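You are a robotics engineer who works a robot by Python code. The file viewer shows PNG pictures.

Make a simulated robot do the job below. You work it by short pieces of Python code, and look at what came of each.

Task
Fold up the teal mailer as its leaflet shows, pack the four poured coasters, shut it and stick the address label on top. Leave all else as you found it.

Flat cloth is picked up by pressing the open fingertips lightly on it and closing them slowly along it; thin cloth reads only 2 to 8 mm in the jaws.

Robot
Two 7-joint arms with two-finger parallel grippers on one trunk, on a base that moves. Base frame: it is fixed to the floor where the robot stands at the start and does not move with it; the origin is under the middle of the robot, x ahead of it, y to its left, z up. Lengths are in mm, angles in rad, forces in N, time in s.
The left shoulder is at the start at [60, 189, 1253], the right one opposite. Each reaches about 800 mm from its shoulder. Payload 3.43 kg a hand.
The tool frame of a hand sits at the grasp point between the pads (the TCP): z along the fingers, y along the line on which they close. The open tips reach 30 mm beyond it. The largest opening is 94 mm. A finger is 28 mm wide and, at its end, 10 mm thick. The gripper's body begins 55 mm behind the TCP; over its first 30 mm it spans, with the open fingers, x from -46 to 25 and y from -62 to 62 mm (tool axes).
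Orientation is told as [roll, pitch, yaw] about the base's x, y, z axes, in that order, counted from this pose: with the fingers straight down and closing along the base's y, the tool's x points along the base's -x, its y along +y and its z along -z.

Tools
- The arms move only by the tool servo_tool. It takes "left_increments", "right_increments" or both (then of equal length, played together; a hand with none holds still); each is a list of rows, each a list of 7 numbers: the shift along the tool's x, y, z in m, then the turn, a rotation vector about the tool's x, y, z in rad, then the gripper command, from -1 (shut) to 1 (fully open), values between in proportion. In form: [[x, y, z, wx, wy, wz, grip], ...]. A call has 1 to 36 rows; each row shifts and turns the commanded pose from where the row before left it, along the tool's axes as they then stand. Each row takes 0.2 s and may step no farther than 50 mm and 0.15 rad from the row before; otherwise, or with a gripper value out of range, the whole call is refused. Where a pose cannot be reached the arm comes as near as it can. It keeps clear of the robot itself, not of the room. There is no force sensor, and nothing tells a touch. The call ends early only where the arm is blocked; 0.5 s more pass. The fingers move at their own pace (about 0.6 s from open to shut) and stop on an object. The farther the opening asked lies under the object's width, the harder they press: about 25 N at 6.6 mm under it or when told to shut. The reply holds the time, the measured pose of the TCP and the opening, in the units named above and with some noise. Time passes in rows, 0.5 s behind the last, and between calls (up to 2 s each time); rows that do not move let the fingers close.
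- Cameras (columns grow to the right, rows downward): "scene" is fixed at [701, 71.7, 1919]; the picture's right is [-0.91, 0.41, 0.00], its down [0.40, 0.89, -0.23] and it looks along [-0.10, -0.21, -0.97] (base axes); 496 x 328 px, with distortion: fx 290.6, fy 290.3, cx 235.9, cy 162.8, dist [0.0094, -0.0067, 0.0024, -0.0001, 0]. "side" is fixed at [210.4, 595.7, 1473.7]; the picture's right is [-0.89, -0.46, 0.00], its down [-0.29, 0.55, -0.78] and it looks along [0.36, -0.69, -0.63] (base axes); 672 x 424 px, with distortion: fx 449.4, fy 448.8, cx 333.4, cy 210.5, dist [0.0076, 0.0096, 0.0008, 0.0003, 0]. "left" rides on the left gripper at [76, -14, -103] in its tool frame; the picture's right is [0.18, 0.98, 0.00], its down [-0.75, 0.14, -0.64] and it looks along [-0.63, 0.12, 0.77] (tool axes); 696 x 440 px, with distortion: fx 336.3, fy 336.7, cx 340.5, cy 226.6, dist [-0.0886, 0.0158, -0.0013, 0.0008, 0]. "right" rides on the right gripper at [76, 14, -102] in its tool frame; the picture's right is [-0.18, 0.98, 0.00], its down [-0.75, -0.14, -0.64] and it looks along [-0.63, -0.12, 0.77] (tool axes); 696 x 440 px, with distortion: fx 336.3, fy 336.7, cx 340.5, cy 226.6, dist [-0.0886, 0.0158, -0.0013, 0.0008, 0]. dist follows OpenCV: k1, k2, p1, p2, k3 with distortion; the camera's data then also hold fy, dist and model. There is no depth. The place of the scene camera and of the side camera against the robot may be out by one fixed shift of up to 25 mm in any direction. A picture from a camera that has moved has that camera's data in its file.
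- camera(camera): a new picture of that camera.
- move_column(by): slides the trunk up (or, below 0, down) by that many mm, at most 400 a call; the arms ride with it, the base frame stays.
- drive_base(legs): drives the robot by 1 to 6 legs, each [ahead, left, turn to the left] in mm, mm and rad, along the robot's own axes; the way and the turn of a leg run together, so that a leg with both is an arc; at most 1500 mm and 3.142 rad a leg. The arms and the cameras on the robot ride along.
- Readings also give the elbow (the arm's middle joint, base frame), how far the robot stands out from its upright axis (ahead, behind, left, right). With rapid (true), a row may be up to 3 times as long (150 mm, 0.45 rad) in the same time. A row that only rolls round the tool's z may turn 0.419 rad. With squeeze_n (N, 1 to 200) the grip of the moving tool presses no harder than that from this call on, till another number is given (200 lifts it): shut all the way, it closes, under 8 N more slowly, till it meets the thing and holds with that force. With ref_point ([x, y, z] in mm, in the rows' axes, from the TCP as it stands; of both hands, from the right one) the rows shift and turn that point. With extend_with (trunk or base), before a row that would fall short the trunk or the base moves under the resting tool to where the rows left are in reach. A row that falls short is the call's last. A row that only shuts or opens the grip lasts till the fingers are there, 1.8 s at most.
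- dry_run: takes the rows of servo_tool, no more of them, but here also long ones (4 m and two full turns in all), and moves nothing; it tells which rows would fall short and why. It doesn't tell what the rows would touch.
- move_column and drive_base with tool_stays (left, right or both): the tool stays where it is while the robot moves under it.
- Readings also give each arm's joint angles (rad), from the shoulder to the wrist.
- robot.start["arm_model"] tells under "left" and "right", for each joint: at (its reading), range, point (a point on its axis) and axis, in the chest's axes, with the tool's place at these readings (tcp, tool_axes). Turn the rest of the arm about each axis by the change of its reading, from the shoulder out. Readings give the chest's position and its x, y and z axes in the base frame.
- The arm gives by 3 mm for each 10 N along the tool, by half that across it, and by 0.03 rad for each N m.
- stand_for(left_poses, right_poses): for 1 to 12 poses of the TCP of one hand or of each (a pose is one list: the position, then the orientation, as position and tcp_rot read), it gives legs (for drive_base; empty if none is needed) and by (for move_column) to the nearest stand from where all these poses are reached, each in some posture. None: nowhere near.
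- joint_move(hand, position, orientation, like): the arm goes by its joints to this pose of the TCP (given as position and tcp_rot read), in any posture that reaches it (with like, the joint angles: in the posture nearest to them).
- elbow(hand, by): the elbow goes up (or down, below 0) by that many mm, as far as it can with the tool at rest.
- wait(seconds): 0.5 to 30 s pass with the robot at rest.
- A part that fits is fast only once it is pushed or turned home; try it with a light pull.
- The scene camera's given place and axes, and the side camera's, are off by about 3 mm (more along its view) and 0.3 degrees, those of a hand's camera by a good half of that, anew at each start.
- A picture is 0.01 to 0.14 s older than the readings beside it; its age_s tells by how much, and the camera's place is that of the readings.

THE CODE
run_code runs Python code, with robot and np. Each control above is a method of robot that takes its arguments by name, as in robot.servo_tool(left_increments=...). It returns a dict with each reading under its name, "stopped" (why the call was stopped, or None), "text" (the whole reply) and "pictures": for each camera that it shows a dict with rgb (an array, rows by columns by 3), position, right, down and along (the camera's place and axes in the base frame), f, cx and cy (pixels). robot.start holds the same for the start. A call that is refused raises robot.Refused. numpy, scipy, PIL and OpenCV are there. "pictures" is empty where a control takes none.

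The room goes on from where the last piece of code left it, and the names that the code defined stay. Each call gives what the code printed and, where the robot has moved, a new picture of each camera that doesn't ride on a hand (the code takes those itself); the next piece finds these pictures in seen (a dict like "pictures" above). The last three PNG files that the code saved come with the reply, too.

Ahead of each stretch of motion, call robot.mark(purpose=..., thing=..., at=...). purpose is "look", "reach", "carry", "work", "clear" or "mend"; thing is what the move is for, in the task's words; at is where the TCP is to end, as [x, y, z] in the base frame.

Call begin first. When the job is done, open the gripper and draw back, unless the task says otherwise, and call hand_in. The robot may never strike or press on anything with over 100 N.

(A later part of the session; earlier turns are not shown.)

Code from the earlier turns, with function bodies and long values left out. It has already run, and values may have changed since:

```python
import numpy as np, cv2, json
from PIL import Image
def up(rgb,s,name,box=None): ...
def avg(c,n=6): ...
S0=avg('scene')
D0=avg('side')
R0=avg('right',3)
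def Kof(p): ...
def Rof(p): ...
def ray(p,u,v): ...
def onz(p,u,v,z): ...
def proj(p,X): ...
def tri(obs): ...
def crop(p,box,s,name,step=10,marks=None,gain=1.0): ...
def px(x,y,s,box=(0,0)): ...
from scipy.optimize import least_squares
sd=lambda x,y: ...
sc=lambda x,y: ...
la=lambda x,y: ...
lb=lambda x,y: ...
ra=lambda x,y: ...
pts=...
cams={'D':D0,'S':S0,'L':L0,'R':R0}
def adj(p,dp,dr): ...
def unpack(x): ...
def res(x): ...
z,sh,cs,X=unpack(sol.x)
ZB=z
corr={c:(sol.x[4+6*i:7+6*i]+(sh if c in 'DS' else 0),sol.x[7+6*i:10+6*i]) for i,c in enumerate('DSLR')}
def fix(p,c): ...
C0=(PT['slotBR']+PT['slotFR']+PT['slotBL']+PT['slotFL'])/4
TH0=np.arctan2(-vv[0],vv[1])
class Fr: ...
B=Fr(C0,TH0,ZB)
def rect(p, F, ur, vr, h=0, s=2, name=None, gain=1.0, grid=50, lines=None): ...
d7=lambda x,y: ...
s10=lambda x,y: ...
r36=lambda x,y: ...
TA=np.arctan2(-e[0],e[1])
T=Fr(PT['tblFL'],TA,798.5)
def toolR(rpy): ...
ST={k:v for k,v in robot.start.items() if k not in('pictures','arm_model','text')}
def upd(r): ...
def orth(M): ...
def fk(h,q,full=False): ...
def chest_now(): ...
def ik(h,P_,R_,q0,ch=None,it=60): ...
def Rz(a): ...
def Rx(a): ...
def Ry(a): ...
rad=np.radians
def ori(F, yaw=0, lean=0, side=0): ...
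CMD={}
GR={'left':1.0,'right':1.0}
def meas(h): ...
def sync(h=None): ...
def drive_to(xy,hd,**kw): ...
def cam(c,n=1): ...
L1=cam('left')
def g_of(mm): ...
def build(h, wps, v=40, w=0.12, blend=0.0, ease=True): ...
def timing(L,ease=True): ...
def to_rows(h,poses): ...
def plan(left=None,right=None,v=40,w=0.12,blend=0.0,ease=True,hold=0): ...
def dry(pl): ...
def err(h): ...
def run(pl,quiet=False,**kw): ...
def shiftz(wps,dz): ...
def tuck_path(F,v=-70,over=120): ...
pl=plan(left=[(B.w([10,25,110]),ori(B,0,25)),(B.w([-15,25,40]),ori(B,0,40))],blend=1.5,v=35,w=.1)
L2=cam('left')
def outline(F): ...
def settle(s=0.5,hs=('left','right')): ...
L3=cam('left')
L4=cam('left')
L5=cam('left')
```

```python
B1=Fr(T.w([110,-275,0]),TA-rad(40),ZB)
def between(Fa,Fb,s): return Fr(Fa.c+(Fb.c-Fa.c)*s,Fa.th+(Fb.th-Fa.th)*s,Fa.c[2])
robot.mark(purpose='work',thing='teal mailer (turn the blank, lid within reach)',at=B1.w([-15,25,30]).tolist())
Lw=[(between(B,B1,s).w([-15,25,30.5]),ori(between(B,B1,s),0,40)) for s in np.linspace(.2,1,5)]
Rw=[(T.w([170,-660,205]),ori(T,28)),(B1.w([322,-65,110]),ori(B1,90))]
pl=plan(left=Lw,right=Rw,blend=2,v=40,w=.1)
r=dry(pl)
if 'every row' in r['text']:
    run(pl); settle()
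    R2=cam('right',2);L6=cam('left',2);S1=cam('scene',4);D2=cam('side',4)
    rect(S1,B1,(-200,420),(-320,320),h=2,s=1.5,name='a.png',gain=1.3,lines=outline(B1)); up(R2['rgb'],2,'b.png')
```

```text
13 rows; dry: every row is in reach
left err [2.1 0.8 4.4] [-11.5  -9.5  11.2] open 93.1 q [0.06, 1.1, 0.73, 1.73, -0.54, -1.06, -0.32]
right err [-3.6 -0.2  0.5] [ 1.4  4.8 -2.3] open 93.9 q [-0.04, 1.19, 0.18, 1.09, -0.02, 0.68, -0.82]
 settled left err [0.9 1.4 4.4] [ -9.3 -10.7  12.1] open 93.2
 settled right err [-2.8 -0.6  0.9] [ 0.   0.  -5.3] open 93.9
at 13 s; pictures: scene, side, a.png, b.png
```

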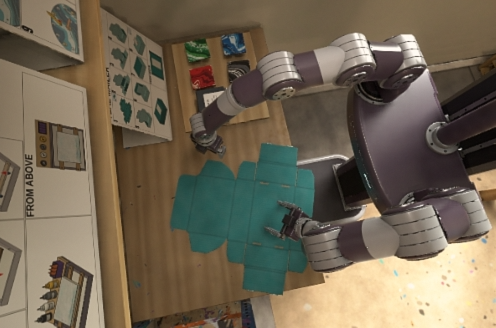

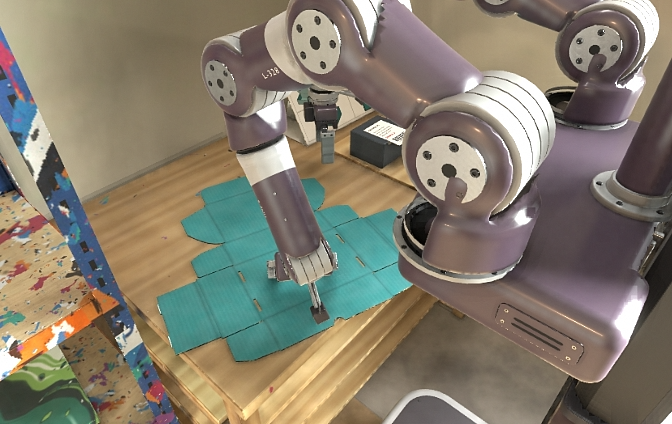

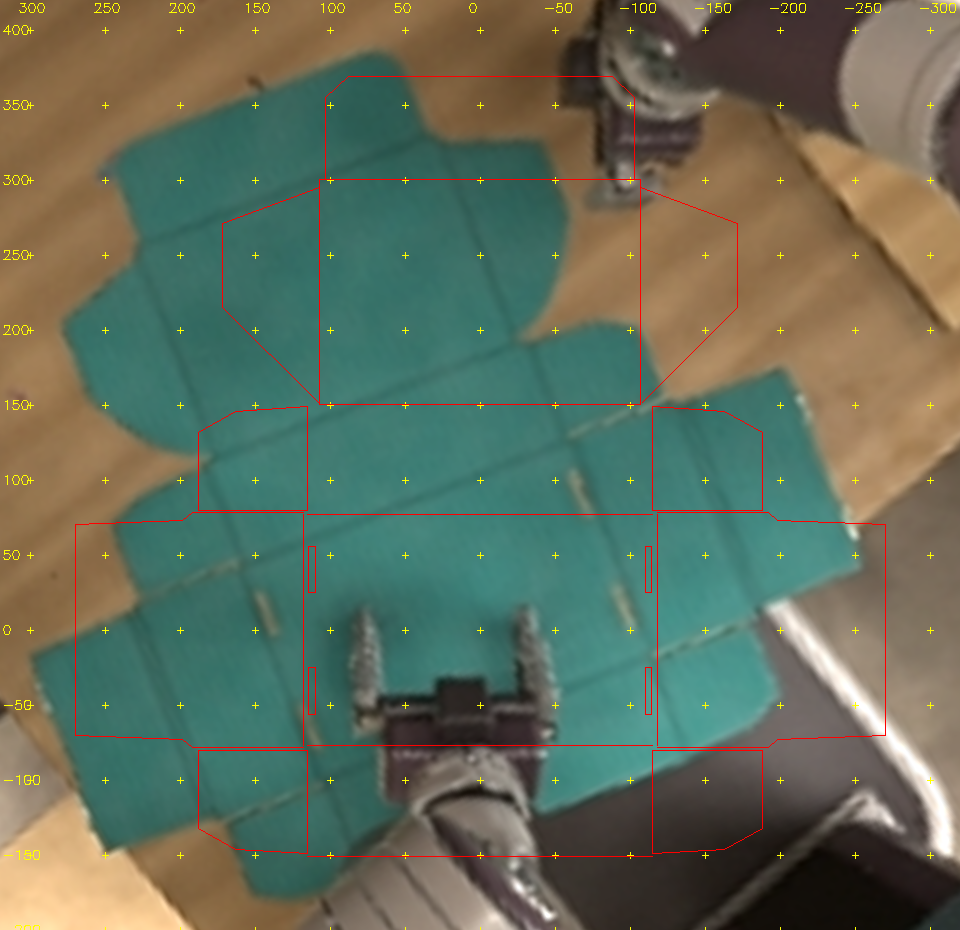

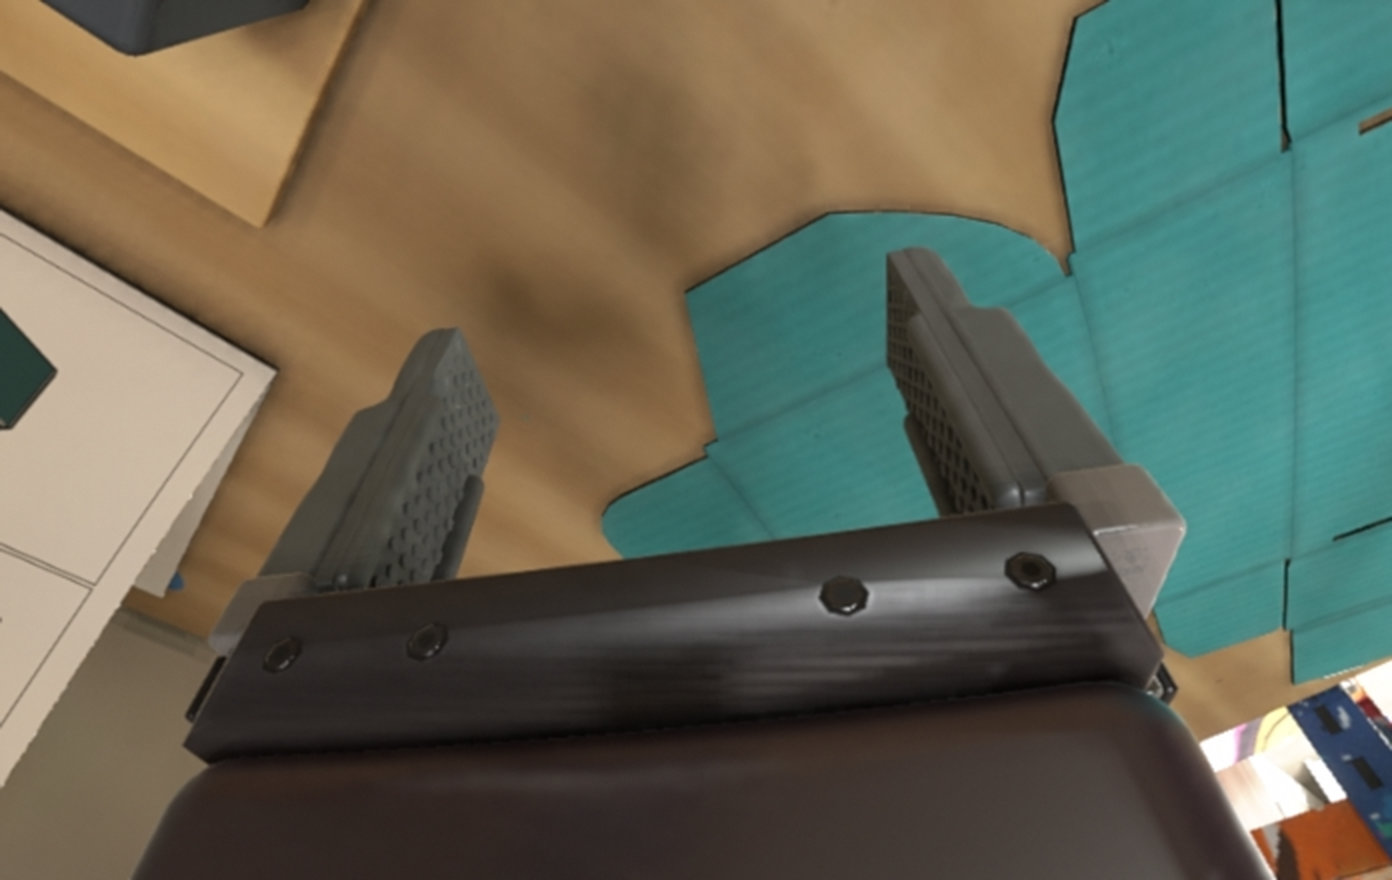

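```python
def tiles(p,uvs,name,r=14,s=8,gain=1.3,cols=6):
    T_=[]
    for i,(u,v) in enumerate(uvs):
        M=np.array([[1/s,0,u-r],[0,1/s,v-r]])
        im=cv2.warpAffine(np.clip(np.asarray(p['rgb'],float)*gain,0,255).astype(np.uint8),M,(2*r*s,2*r*s),flags=cv2.INTER_CUBIC|cv2.WARP_INVERSE_MAP)
        cv2.drawMarker(im,(r*s,r*s),(255,0,0),cv2.MARKER_CROSS,9,1); cv2.putText(im,str(i),(3,14),0,.5,(255,255,0),1); im[-1]=255;im[:,-1]=255;T_.append(im)
    while len(T_)%cols: T_.append(np.zeros_like(T_[0]))
    im=np.vstack([np.hstack(T_[i:i+cols]) for i in range(0,len(T_),cols)])
    if name: Image.fromarray(im).save(name)
    return im
# automatic: top-face outline edges (teal -> not teal) and dark crease lines
def samp(img,uv):
    return cv2.remap(img,uv[...,0].astype('f4'),uv[...,1].astype('f4'),cv2.INTER_LINEAR,borderValue=np.nan)
def tealness(p):
    a=np.asarray(p['rgb'],'f4'); return ((a[...,1]+a[...,2])/2-a[...,0]).astype('f4')
crop(R2,(280,0,696,360),3.4,'a.png',gain=1.2); crop(L1,(60,0,660,280),2.6,'b.png',gain=1.5); crop(L4,(0,60,696,260),2.3,'c.png',gain=1.6)
```

```text
at 13 s; pictures: a.png, b.png, c.png
```

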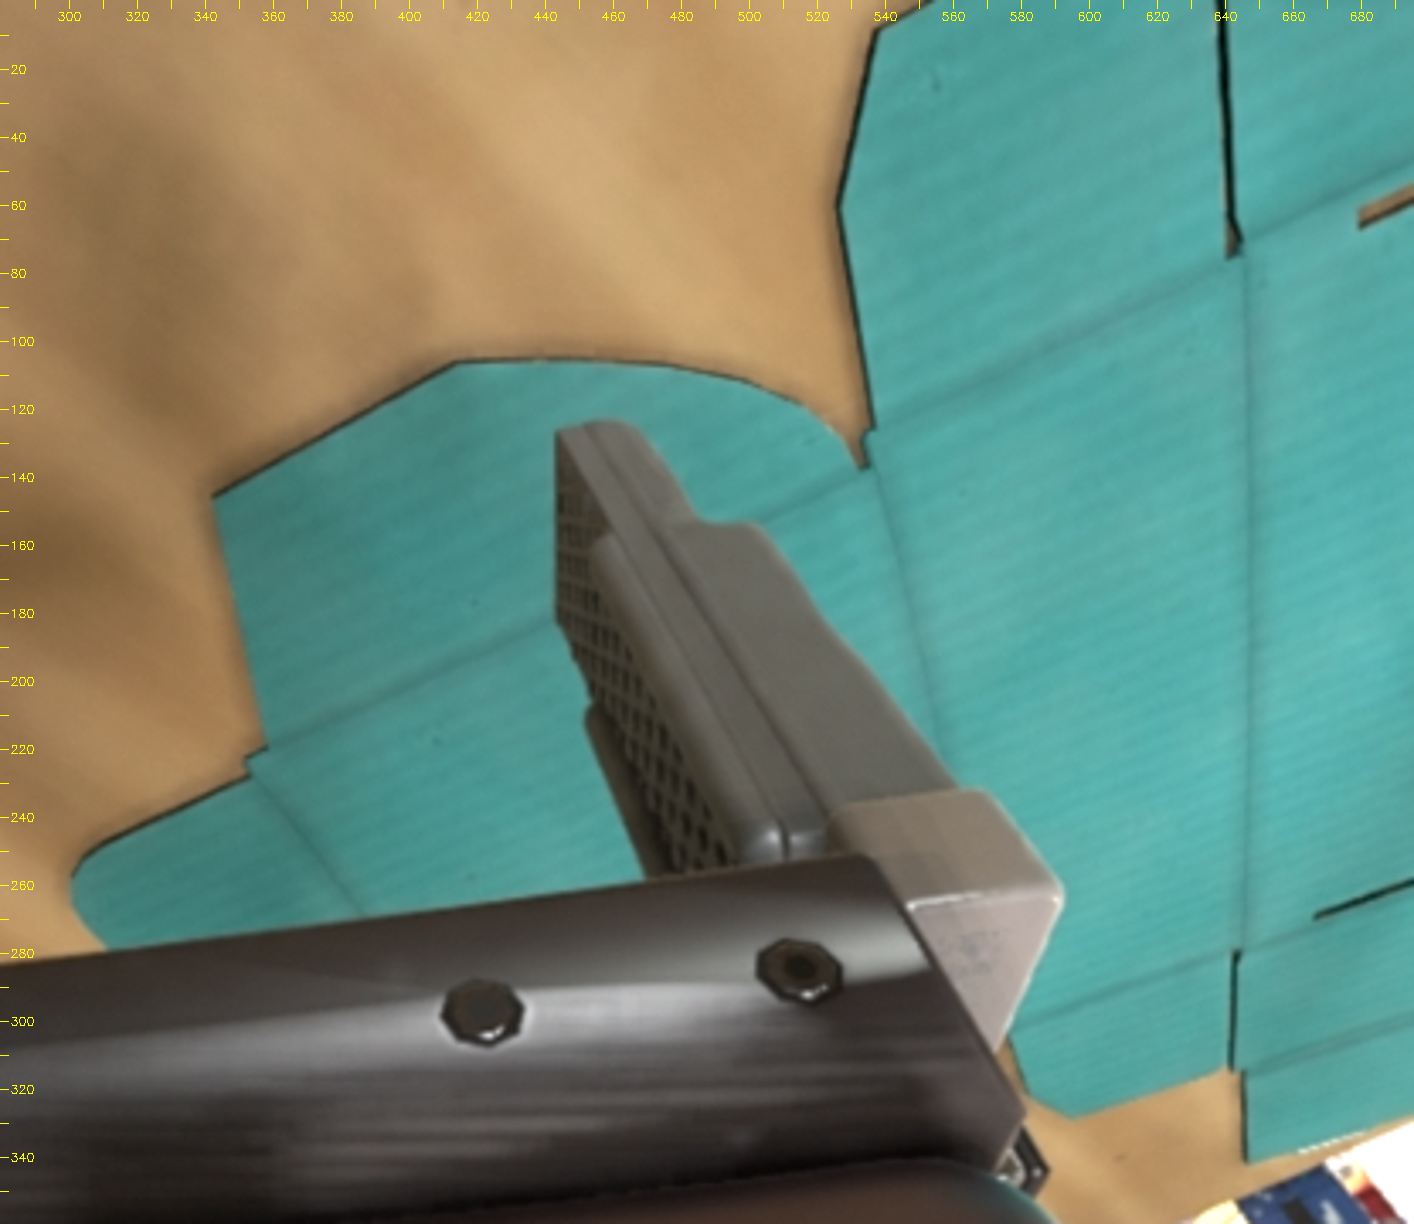

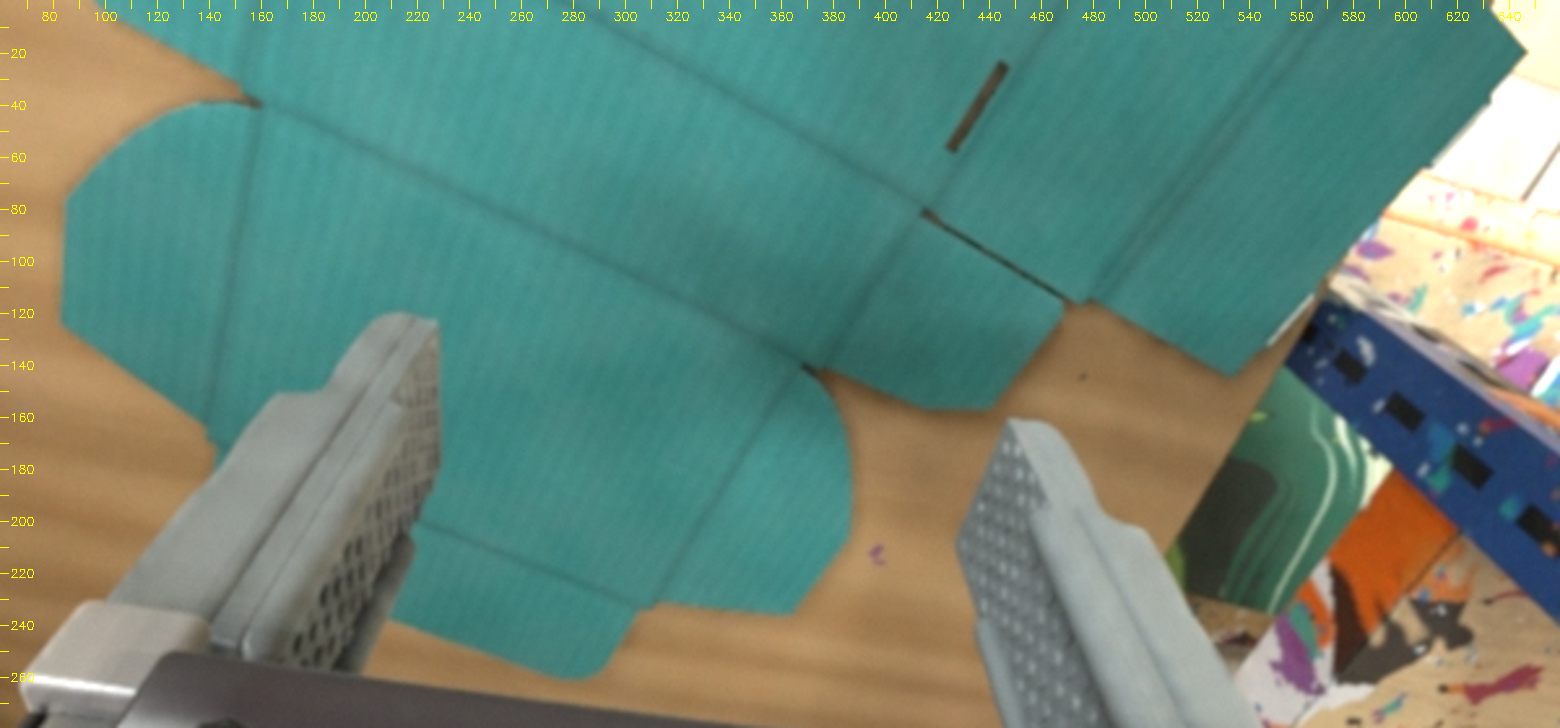

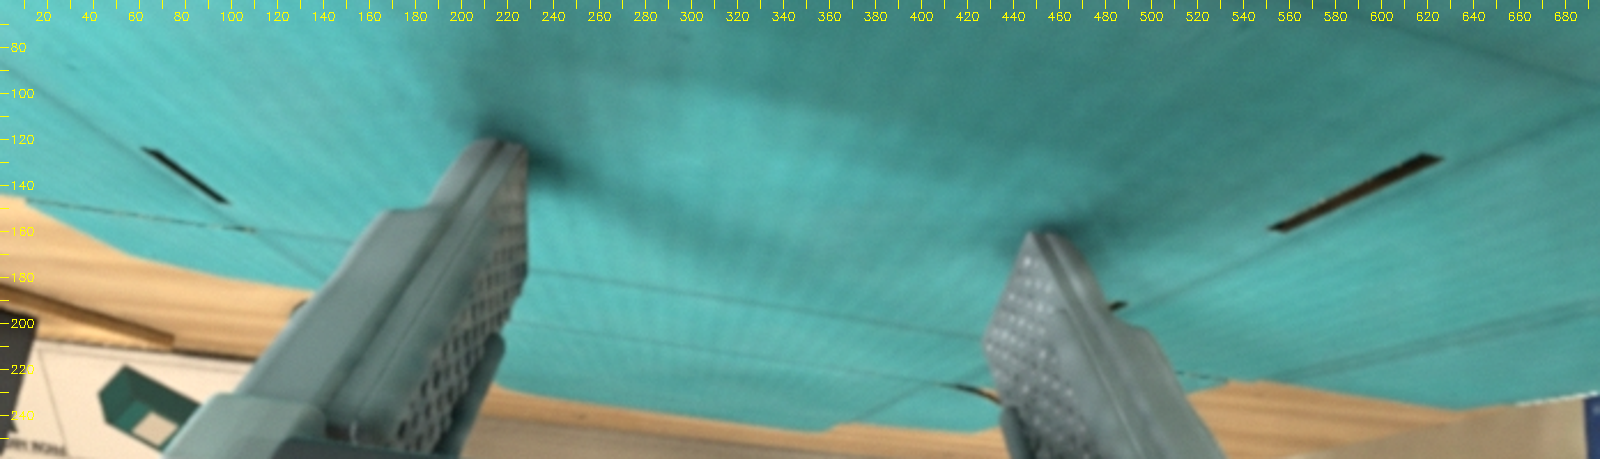

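```python
r34=lambda x,y:px(x,y,3.4,(280,0)); l26=lambda x,y:px(x,y,2.6,(60,0)); l23=lambda x,y:px(x,y,2.3,(0,60))
NOM={'slot':(40.6,112.4),'cut':(78.6,116.8),'ear':(132.2,188),'in':(70.6,270),'lid':(152,108.5),'flap':(270.6,171.5),'flap2':(215,171.5),'ear2':(146,163),'lidF':(300.5,107.5),'earb':(80,188)}
def key(n):
    m={'earBRtip':('ear',1,-1),'earFLtip':('ear',-1,1),'earBLtip':('ear',1,1),'inLB':('in',1,1),'inLF':('in',-1,1),'inRB':('in',1,-1),'inRF':('in',-1,-1),'flapRtip':('flap',1,-1),'flapLtip':('flap',1,1)}
    if n in m: return m[n]
    return (n[:-2],1 if n[-2]=='B' else -1,1 if n[-1]=='L' else -1)
OB=[]
for n in pts:
    if n=='tblFL': continue
    for c,uv in pts[n].items(): OB.append((c,cams[c],0,key(n),uv))
for k,uv in [(('slot',1,1),l26(977,107)),(('cut',1,1),l26(923,211)),(('ear',1,1),l26(992,409)),(('in',1,1),l26(1231,377)),(('in',-1,1),l26(1528,52)),(('lid',1,1),l26(801,364)),(('lid',1,-1),l26(263,105)),(('flap',1,-1),l26(61,325)),(('flap',1,1),l26(792,615)),(('flap2',1,-1),l26(67,201)),(('flap2',1,1),l26(850,540)),(('lidF',1,-1),l26(207,439)),(('lidF',1,1),l26(655,609))]: OB.append(('L',L1,0,k,uv))
for k,uv in [(('slot',-1,1),l23(1356,193)),(('slot',1,-1),l23(186,176)),(('cut',1,-1),l23(255,231))]: OB.append(('L',L4,0,k,uv))
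for k,uv in [(('flap',1,-1),r34(213,497)),(('flap2',1,-1),r34(458,363)),(('lid',1,-1),r34(865,470)),(('ear',1,-1),r34(878,32)),(('ear2',1,-1),r34(840,207)),(('cut',1,-1),r34(1233,257)),(('lidF',1,-1),r34(244,759)),(('cut',1,1),r34(1237,951)),(('ear',1,1),r34(1070,1118)),(('in',1,1),r34(1248,1163))]: OB.append(('R',R2,1,k,uv))
# blank corners in the rectified scene picture after the slide
S1raw=adj(S1,-corr['S'][0],-corr['S'][1])
for k,xy in [(('slot',1,1),(266,614)),(('slot',1,-1),(583,492)),(('slot',-1,-1),(624,608)),(('in',1,1),(31,657)),(('in',1,-1),(783,368)),(('in',-1,-1),(862,568)),(('in',-1,1),(107,855)),(('flap',1,1),(62,328)),(('flap',1,-1),(541,141))]:
    OB.append(('S',S1raw,1,k,tuple(proj(S1,B1.w([420-xy[1]/1.5,320-xy[0]/1.5,2]))[0])))
FING={'L':[((1,-1),la(912,494)),((-1,-1),la(917,718)),((1,1),lb(594,645)),((-1,1),lb(511,838))],
      'R':[((1,1),r36(1021,203)),((-1,1),r36(1022,405)),((1,-1),r36(247,337)),((-1,-1),r36(325,500))]}
TP={'L':(np.array(robot.start['left_position']),toolR(robot.start['left_tcp_rot'])),'R':(np.array(robot.start['right_position']),toolR(robot.start['right_tcp_rot']))}
def adjc(p,dp,dr):   # correction in the camera's own axes
    M=Rof(p); return adj(p,M.T@dp,M.T@dr)
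kn=list(NOM)
def unp(x):
    z=x[0];sh=x[1:4];ce={c:(x[4+6*i:7+6*i],x[7+6*i:10+6*i]) for i,c in enumerate('DSLR')}
    Fs=[Fr(x[28:30],x[30],z),Fr(x[31:33],x[33],z)];fg=x[34:37];dm=dict(zip(kn,x[37:].reshape(-1,2)))
    return z,sh,ce,Fs,fg,dm
def cc(c,p,ce,sh): return adj(p,ce[c][0]+sh,ce[c][1]) if c in 'DS' else adjc(p,*ce[c])
def res2(x):
    z,sh,ce,Fs,fg,dm=unp(x);r=[]
    for c,p,fi,(k,su,sv),uv in OB:
        r+=list((proj(cc(c,p,ce,sh),Fs[fi].w([su*dm[k][0],sv*dm[k][1],0]))[0]-uv)/(0.5 if c in 'DS' else 0.8))
    for c in 'LR':
        for (sx,sy),uv in FING[c]:
            r+=list((proj(cc(c,cams[c],ce,sh),TP[c][0]+TP[c][1]@np.array([sx*fg[0],sy*fg[1],fg[2]]))[0]-uv)/1.2)
    r+=list(sh/14)+list((fg-[13.5,47,29.5])/[1,.4,1])
    for c in 'DSLR':
        k=1 if c in 'DS' else .6; r+=list(ce[c][0]/(2.5*k))+list(ce[c][1]/(0.004*k))
    r+=list((x[37:]-np.array([NOM[k] for k in kn]).ravel())/4)
    return np.array(r)
x0=np.r_[802,sh,np.zeros(24),C0,TH0,T.w([135,-264,0])[:2],TA-rad(20.5),13.5,47,29.5,np.array([NOM[k] for k in kn]).ravel()]
sol=least_squares(res2,x0,x_scale='jac',loss='soft_l1')
z,sh2,ce,Fs,fg,dm=unp(sol.x);print(z,sh2,fg,np.sqrt(np.mean(sol.fun**2)),np.sqrt(np.diag(np.linalg.inv(sol.jac.T@sol.jac)))[:4])
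for c in ce: print(c,ce[c][0],ce[c][1]*1000)
print(dm); print([(T.l(F.c),np.degrees(F.th-TA)) for F in Fs])
print(np.abs(sol.fun).max(), sol.fun[2*len(OB):2*len(OB)+16])
```

```text
802.3967021695253 [  0.6   1.2 -24.7] [13.4 47.3 29. ] 0.6455868401109691 [0.6 3.  2.9 4.3]
D [ 0.4 -0.2  2.4] [ 1.5 -2.2 -1.1]
S [-0.4  0.2 -4. ] [ 0.6  0.8 -1.9]
L [ 0.5 -1.4  2. ] [-1.2  0.9  3.1]
R [ 2.  -0.2 -2.6] [-1.6  2.1  1.2]
{'slot': array([ 40.4, 111.7]), 'cut': array([ 78.1, 115.3]), 'ear': array([131.2, 186.2]), 'in': array([ 70.5, 267.7]), 'lid': array([150.6, 107.3]), 'flap': array([268.1, 170.2]), 'flap2': array([214.5, 170.3]), 'ear2': array([143.7, 161.7]), 'lidF': array([297.1, 107.9]), 'earb': array([ 80., 188.])}
[(array([ 160.6, -255.5,    3.9]), np.float64(-16.83652695605304)), (array([ 133. , -265.4,    3.9]), np.float64(-19.33258644311885))]
2.5418633198332214 [-0.3  0.3 -0.4  0.1  0.7  0.5  0.4  0.6 -1.1 -0.4 -1.4 -2.5  1.4 -0.6  0.3  0.4]
at 13 s; pictures: none, as the robot has not moved
```

```python
ZB=802.4
CE=ce;SH=sh2
def fix(p,c): return cc({'side':'D','scene':'S','left':'L','right':'R'}[c],p,CE,SH)
def cam(c,n=1): return fix(avg(c,n),c)
Bn=Fr(Fs[1].c,Fs[1].th,ZB); T=Fr(T.c,TA,800.5)
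def outline(F=None):
    ls=[]
    for s in(1,-1):
        ls+=[[(76.3,s*117),(-76.3,s*117)],[(78,s*117),(78,s*190.3),(72.5,s*196.8),(70.5,s*267.7),(-70.5,s*267.7),(-72.5,s*196.8),(-78,s*190.3),(-78,s*117)],
             [(149.3,s*106.3),(297.3,s*106.3),(297.3,s*102),(352,s*102),(366,s*87)],[(150.6,s*107.3),(214.5,s*170.3),(268,s*170.3),(292,s*107)]]
        for t in(1,-1): ls+=[[(t*79.3,s*114),(t*79.3,s*186.2),(t*131.2,s*186.2),(t*143.7,s*161.7),(t*147.5,s*114),(t*79.3,s*114)],[(t*25,s*109.5),(t*55.8,s*109.5),(t*55.8,s*114),(t*25,s*114),(t*25,s*109.5)]]
    ls+=[[(u,-w),(u,w)] for u,w in((-149.7,114),(-76.3,114),(76.3,114),(149.3,106.3),(297.3,102),(366,87))]
    return ls
def carry(h,Fa,Fb,pose=None):
    p,R=pose or CMD[h]; return Fb.w(Fa.l(p)),Fb.R@Fa.R.T@R
def seq(steps):
    # steps: list of dict(left=(p,R),right=(p,R)); long rows for dry runs
    cur={h:(*CMD[h],GR[h]) for h in CMD};pl={h:[] for h in CMD}
    for s in steps:
        for h in cur:
            if h in s: cur[h]=(np.array(s[h][0]),s[h][1],cur[h][2])
            pl[h].append(cur[h])
    return pl
def arcpose(F,a,v=-72,lean=None):
    lean=max(0,a-90) if lean is None else lean
    R=ori(F,90,lean); return F.w([76.3+221*np.cos(rad(a)),v,221*np.sin(rad(a))])-R[:,2]*65,R
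for name,Fa,Fb in [('opt1',Fr(T.w([62,-320,0]),Bn.th,ZB),Fr(T.w([135,-320,0]),Bn.th,ZB)),('opt2',Fr(T.w([115,-280,0]),TA-rad(40),ZB),None),('opt2b',Fr(T.w([125,-270,0]),TA-rad(48),ZB),None)]:
    Fb=Fb or Fa
    st=[dict(left=carry('left',Bn,Fa),right=(Fa.w([319,-72,80]),ori(Fa,90))),dict(right=(Fa.w([322,-72,27]),ori(Fa,90,2.5)))]
    st+=[dict(right=arcpose(Fa,a)) for a in (0,30,60,90)]+[dict(left=carry('left',Bn,Fb),right=arcpose(Fb,90))]+[dict(right=arcpose(Fb,a)) for a in (100,110,120,130)]
    print(name,end=' ');dry(seq(st))
```

```text
opt1 11 rows; dry: right hand would fall short: row 11 (row 11: the arm would meet the robot's body; short by 24.0 mm and 0.087 rad; the last pose is in reach with the trunk moved by -100.0 mm; with extend_with the robot looks for a place from which the rows are in reach)
opt2 11 rows; dry: right hand would fall short: row 10, 11 (row 10: the arm would meet the robot's body; short by 19.0 mm and 0.07 rad; the last pose is in reach with the trunk moved by -400.0 mm; with extend_with the robot looks for a place from which the rows are in reach)
opt2b 11 rows; dry: right hand would fall short: row 10, 11 (row 10: the arm would meet the other arm; short by 27.0 mm and 0.087 rad; the last pose is in reach with the trunk moved by -400.0 mm; with extend_with the robot looks for a place from which the rows are in reach)
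at 13 s; pictures: scene, side
```

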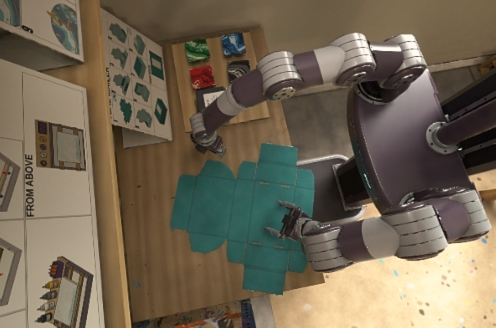

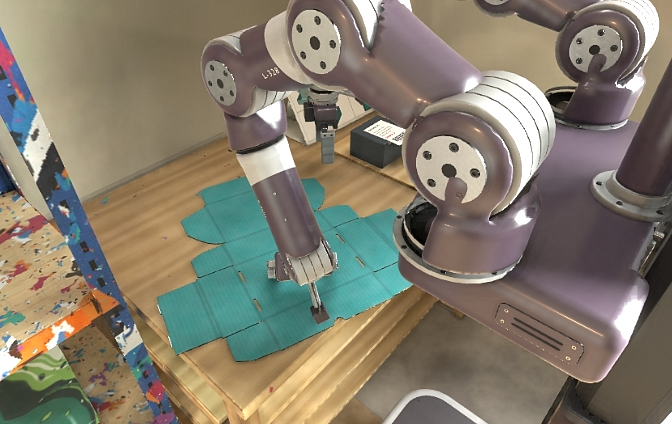

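```python
Fa=Fr(T.w([60,-320,0]),Bn.th,ZB)
robot.mark(purpose='work',thing='teal mailer (slide the blank, lid within reach)',at=carry('left',Bn,Fa)[0].tolist())
pl=plan(left=[(*carry('left',Bn,Fa),None,15)],right=[(Fa.w([326,-68,62]),ori(Fa,90,-2.5))],v=25,w=.1)
test={h:pl[h]+[pl[h][-1]] for h in pl}; test['right'][-1]=(Fa.w([328,-68,26]),ori(Fa,90,-2.5),1.)
r=dry(test)
if 'every row' in r['text']:
    run(pl,quiet=True); settle()
    R3=cam('right',2);S2=cam('scene',4)
    rect(S2,Fa,(-200,420),(-320,320),s=1.5,name='a.png',gain=1.3,lines=outline()); rect(R3,Fa,(200,420),(-200,60),s=4,name='b.png',gain=1.3,lines=outline(),grid=20)
```

```text
9 rows; dry: right hand would fall short: row 9 (row 9: joint 6 at its end (1 is at the shoulder); short by 13.0 mm and 0.0 rad; the last pose is in reach with the trunk moved by -50.0 mm; with extend_with the robot looks for a place from which the rows are in reach)
at 13 s; pictures: scene, side
```

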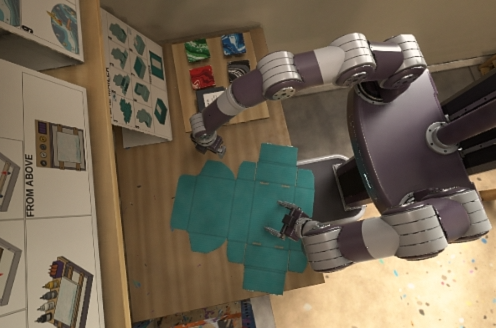

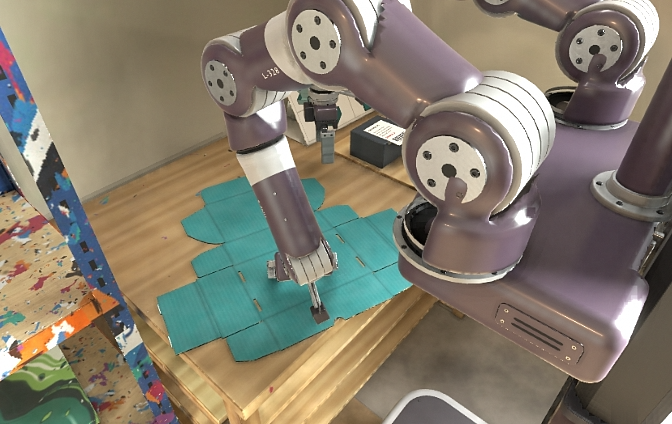

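```python
Fa=Fr(T.w([44,-335,0]),Bn.th,ZB)
p,R=carry('left',Bn,Fa); print([T.l(p+R@np.array([14,s*50,30])) for s in(1,-1)])
robot.mark(purpose='work',thing='teal mailer (slide the blank, lid within reach)',at=p.tolist())
pl=plan(left=[(p,R,None,15)],right=[(Fa.w([324,-70,62]),ori(Fa,90,-2.5))],v=25,w=.1)
test={h:pl[h]+[pl[h][-1]] for h in pl}; test['right'][-1]=(Fa.w([326,-70,26]),ori(Fa,90,-2.5),1.)
r=dry(test)
if 'every row' in r['text']:
    run(pl,quiet=True); settle()
    R3=cam('right',2);S2=cam('scene',4)
    rect(S2,Fa,(-200,420),(-320,320),s=1.5,name='a.png',gain=1.3,lines=outline()); rect(R3,Fa,(200,420),(-200,60),s=4,name='b.png',gain=1.3,lines=outline(),grid=20)
```

```text
[array([  64.3, -283. ,   -1.6]), array([   0. , -359.6,   -1.6])]
10 rows; dry: every row is in reach
 settled left err [-0.   1.8  4.2] [-7.8 -7.7  6.8] open 93.1
 settled right err [-3.   1.  -0.4] [ 1.3 -1.6  3. ] open 93.9
at 17 s; pictures: scene, side, a.png, b.png
```

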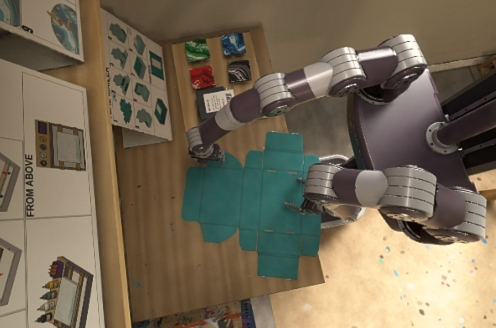

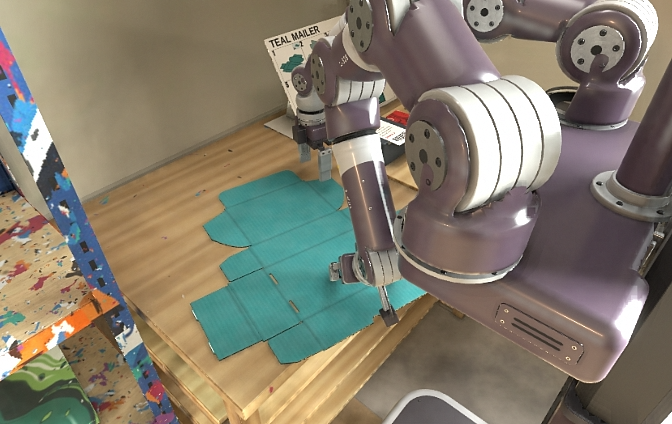

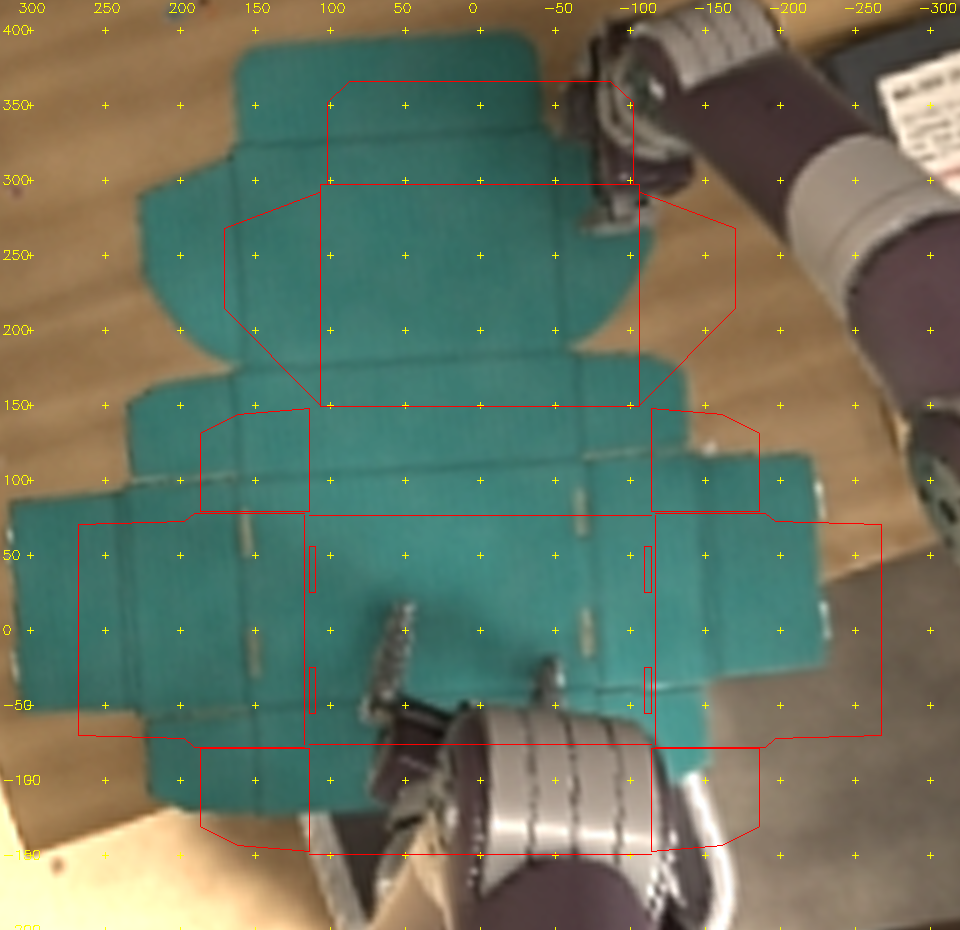

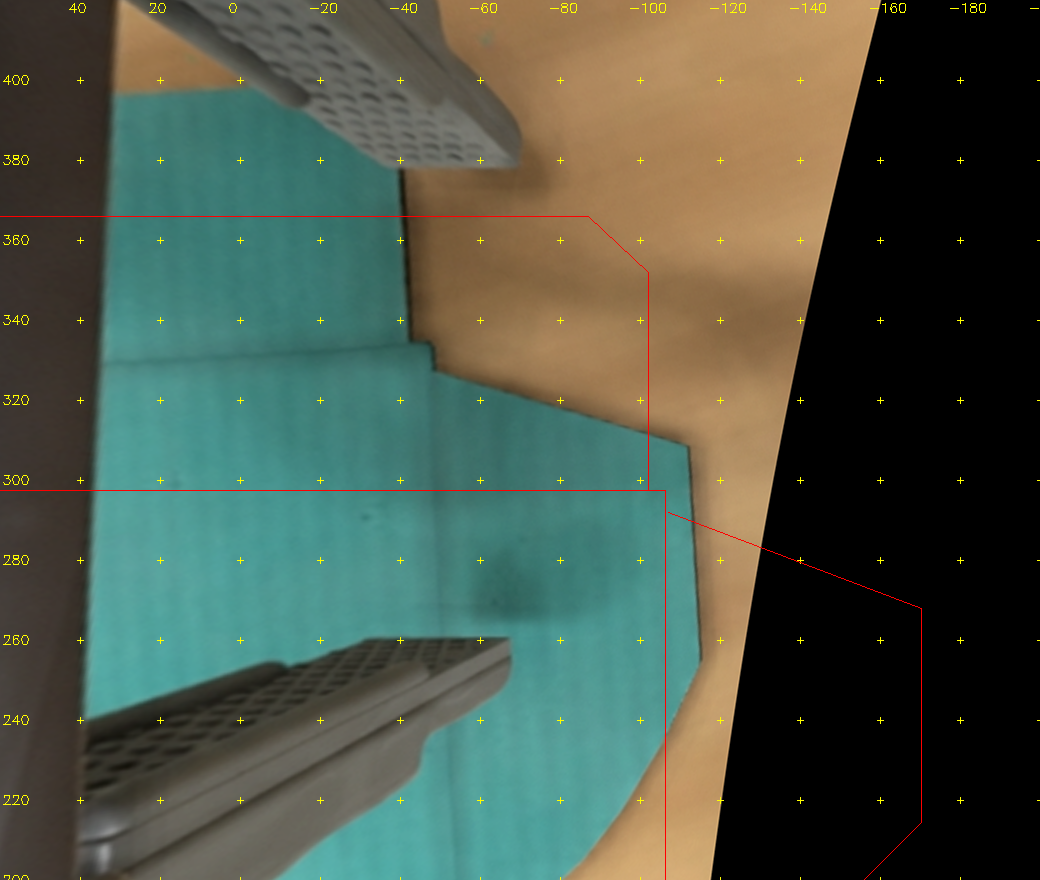

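```python
def fitpose(pairs,F0):
    # pairs: (blank uv, uv seen in frame F0)
    a=np.array([p[0] for p in pairs],float);b=np.array([F0.w([*p[1],0])[:2] for p in pairs])
    am,bm=a.mean(0),b.mean(0);H=(a-am).T@(b-bm);th=np.arctan2(H[0,1]-H[1,0],H[0,0]+H[1,1]);R=Rz(th)[:2,:2]
    F=Fr(bm-R@am,th,ZB);print('pose in T',T.l(F.c),round(np.degrees(th-TA),2),'res',np.round((a@R.T+F.c[:2]-b).ravel(),1));return F
sr=lambda x,y:(420-y/1.5,320-x/1.5); rr=lambda x,y:(420-y/4,60-x/4)
Bn=fitpose([((40.4,111.7),sr(247,532)),((-40.4,111.7),sr(254,653)),((40.4,-111.7),sr(581,511)),((-40.4,-111.7),sr(587,632)),((70.5,267.7),sr(10,499)),((70.5,-267.7),sr(811,453)),((268,-170.3),rr(689,447)),((214.5,-170.3),rr(701,660)),((297.3,-107.7),rr(431,342))],Fa)
Dq=fix(D0,'side');Rq=fix(R0,'right')
for a,b in [((1150,562),(565,166)),((1128,645),(560,140)),((1113,712),(574,110))]:
    print('tray',T.l(tri([(Dq,*px(*a,2.5)),(Rq,*px(*b,2))])[0]),tri([(Dq,*px(*a,2.5)),(Rq,*px(*b,2))])[1])
Sq=fix(S0,'scene')
for a in [(893,490),(900,455),(930,425),(1000,398),(1050,390),(930,575)]: print(onz(Sq,*px(*a,3),260))
print(T.l(Bn.w([326,-70,0])),ST['robot x, y, heading'])
for dh in (0,.15,.2,.25):
    ch=(T.w([-256,-365,452]),Rz(TA+dh)); print(dh,[round(ik('right',Bn.w([u,-70,27]),ori(Bn,90,-2.5),ST['right_joint angles'],ch,200)[1],1) for u in(322,330,340)])
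```

```text
pose in T [  87.9 -305.8    1.9] -16.0 res [ 0.5  0.4  0.5  0.3 -0.5  0.6 -0.9  0.  -0.6  0.5 -0.5 -0.2  0.7 -0.6  0.6 -0.6  0.  -0.5]
tray [ 101.9 -986.5 -340.6] [10.6, 10.6]
tray [  124.2 -1020.1  -533.3] [5.7, 5.7]
tray [  123.4 -1020.9  -681. ] [6.7, 6.7]
[ 218.5 -128.5  260. ]
[ 174. -185.  260.]
[  92.5 -214.8  260. ]
[ -59.1 -207.2  260. ]
[-156.9 -181.   260. ]
[230.8  46.  260. ]
[ 382.  -462.9    1.9] [158.4, 75.0, -0.235]
0 [np.float64(31.9), np.float64(37.1), np.float64(43.6)]
0.15 [np.float64(11.8), np.float64(16.8), np.float64(23.2)]
0.2 [np.float64(3.9), np.float64(9.9), np.float64(16.8)]
0.25 [np.float64(0.0), np.float64(2.7), np.float64(10.4)]
at 17 s; pictures: none, as the robot has not moved
```

```python
robot.mark(purpose='reach',thing='teal mailer (tuck flap edge)',at=Bn.w([322,-70,28]).tolist())
e0={h:err(h) for h in CMD}
r=drive_to(T.w([-229,-353,0]),TA+0.15,tool_stays='both'); print(r['text']); settle()
```

```text
t: 18.8
left_position: [435.9, 46.5, 834.6]
left_tcp_rot: [0.001, -0.711, -0.927]
left_opening: 93.6
left_joint angles: [-0.651, 1.108, 0.885, 1.78, -0.134, -1.339, -0.113]
left_elbow: [458.2, 71.9, 1227.0]
right_position: [681.8, -209.3, 866.7]
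right_tcp_rot: [0.043, -0.002, 1.0]
right_opening: 93.9
right_joint angles: [0.096, 1.223, 0.264, 1.124, 0.021, 0.571, -1.197]
right_elbow: [528.0, -177.7, 1283.2]
trunk travel left (down, up): [-824.0, 166.0]
robot x, y, heading: [179.4, 69.8, -0.082]
stands out: [588.0, 260.0, 273.0, 327.0]
chest position: [175.9, 61.9, 1252.9]
chest axes: [[0.9965, -0.0832, 0.0031], [0.0831, 0.9965, 0.0064], [-0.0037, -0.0062, 1.0]]
 settled left err [-3.2  1.2  4.1] [-9.9 -8.3  6.2] open 93.8
 settled right err [-4.6  2.9  2.4] [ 1.3 -1.6  3. ] open 93.9
at 19 s; pictures: scene, side
```

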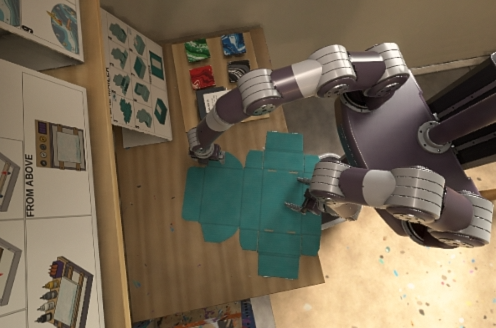

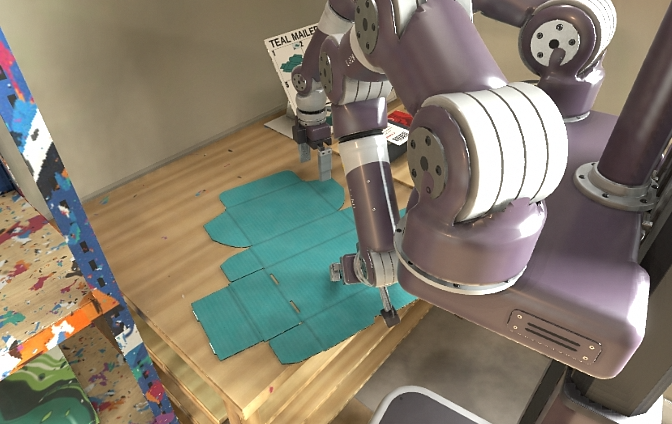

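```python
CMD['right']=(meas('right')[0],CMD['right'][1]); CMD['left']=(CMD['left'][0]+[-2.5,0,0],CMD['left'][1])
RT=ori(Bn,90,-2.5)
pl=plan(right=[(Bn.w([322,-66,52]),RT),(Bn.w([325,-62,36]),RT)],v=20,blend=1)
r=dry(pl)
if 'every row' in r['text']:
    run(pl,quiet=True); settle(); print(Bn.l(meas('right')[0]))
    R4=cam('right',2)
    rect(R4,Bn,(240,400),(-180,20),s=6,name='b.png',gain=1.4,lines=outline(),grid=20); up(R4['rgb'],2,'a.png')
```

```text
6 rows; dry: every row is in reach
 settled left err [-0.5  0.9  4.1] [-9.  -9.5  7.5] open 93.8
 settled right err [ 1.5 -0.2 -2.3] [-0.4 -2.8 -1.1] open 93.9
[326.4 -61.4  33.7]
at 22 s; pictures: scene, side, b.png, a.png
```

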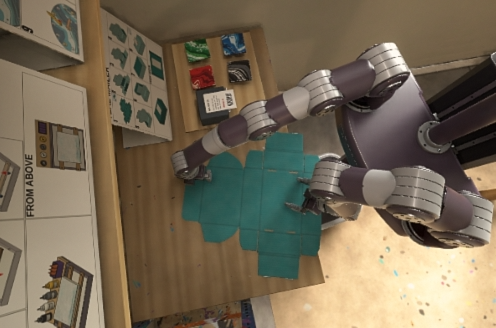

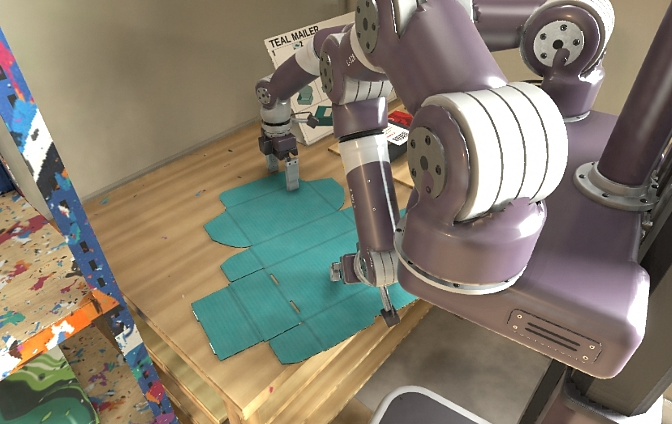

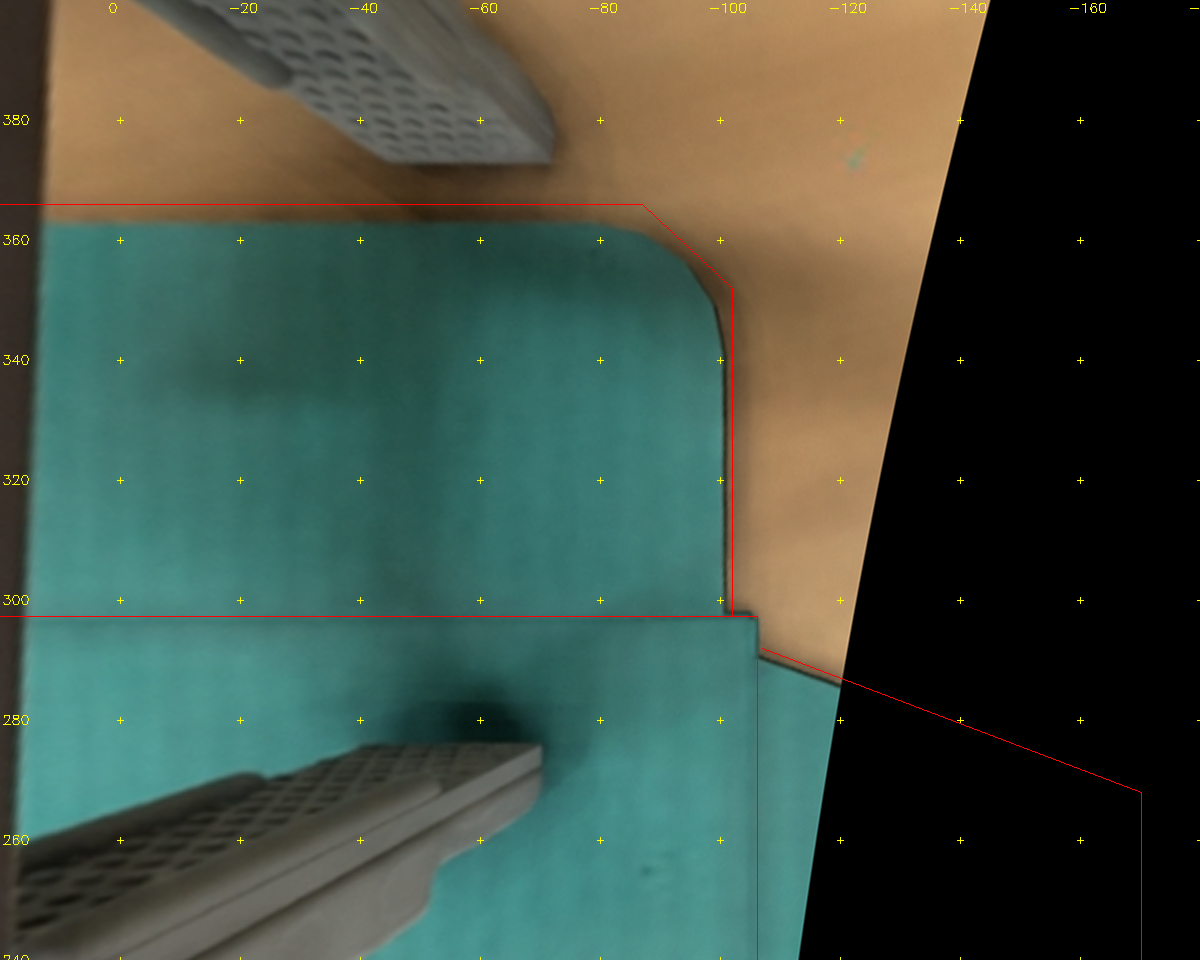

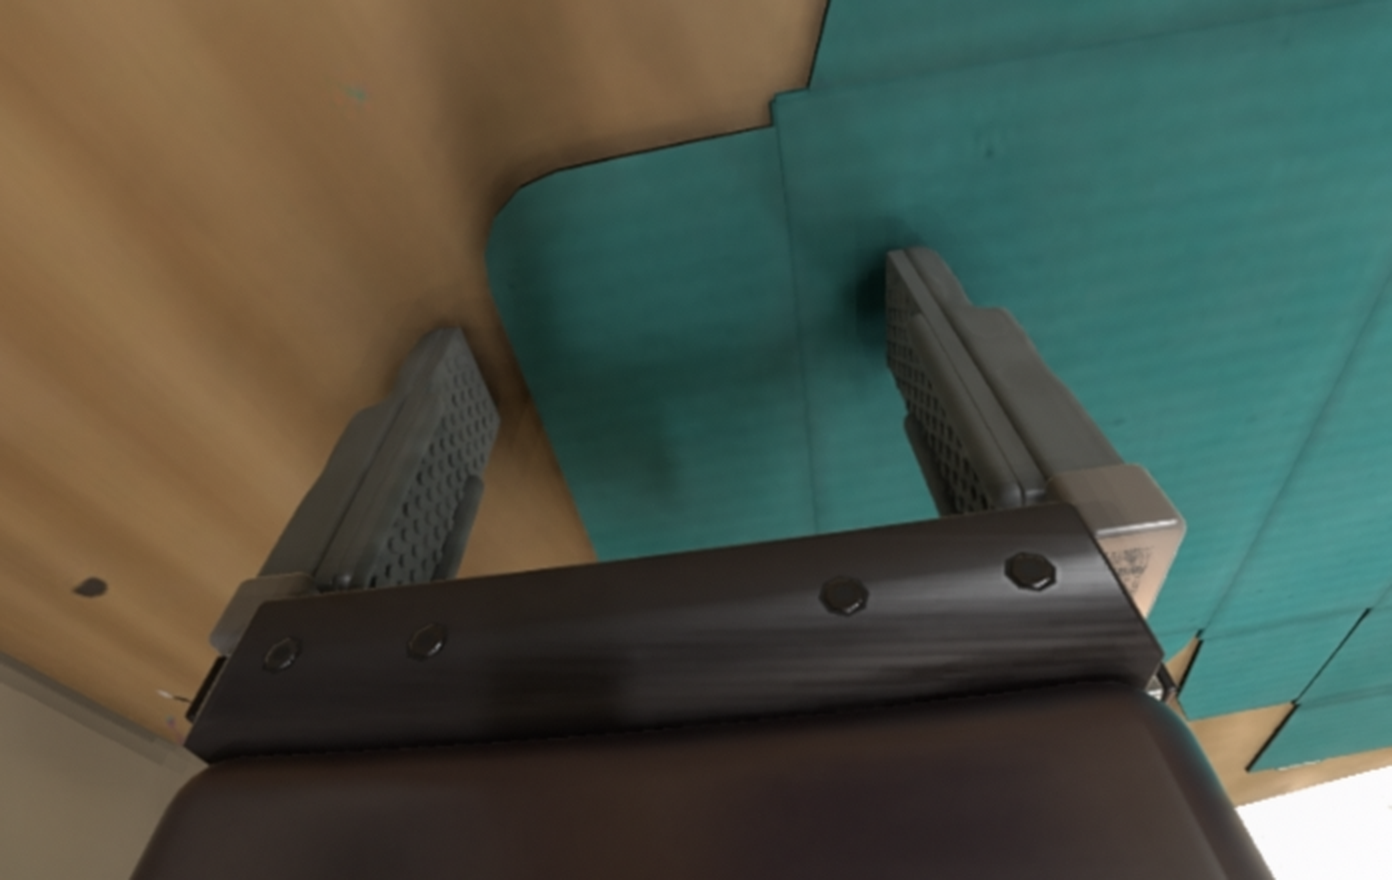

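```python
run(plan(right=[(Bn.w([318,-62,30.5]),RT)],v=5),quiet=True); settle(); print(Bn.l(meas('right')[0]))
R5=cam('right',2)
rect(R5,Bn,(260,400),(-120,0),s=7,name='b.png',gain=1.6,lines=outline(),grid=10);
```

```text
settled left err [-0.5  0.9  4.1] [-9.  -9.5  7.5] open 93.8
 settled right err [ 3.9 -1.1 -1.5] [ -4.5 -12.   -0.2] open 93.9
[321.9 -61.1  29. ]
at 23 s; pictures: scene, side, b.png
```

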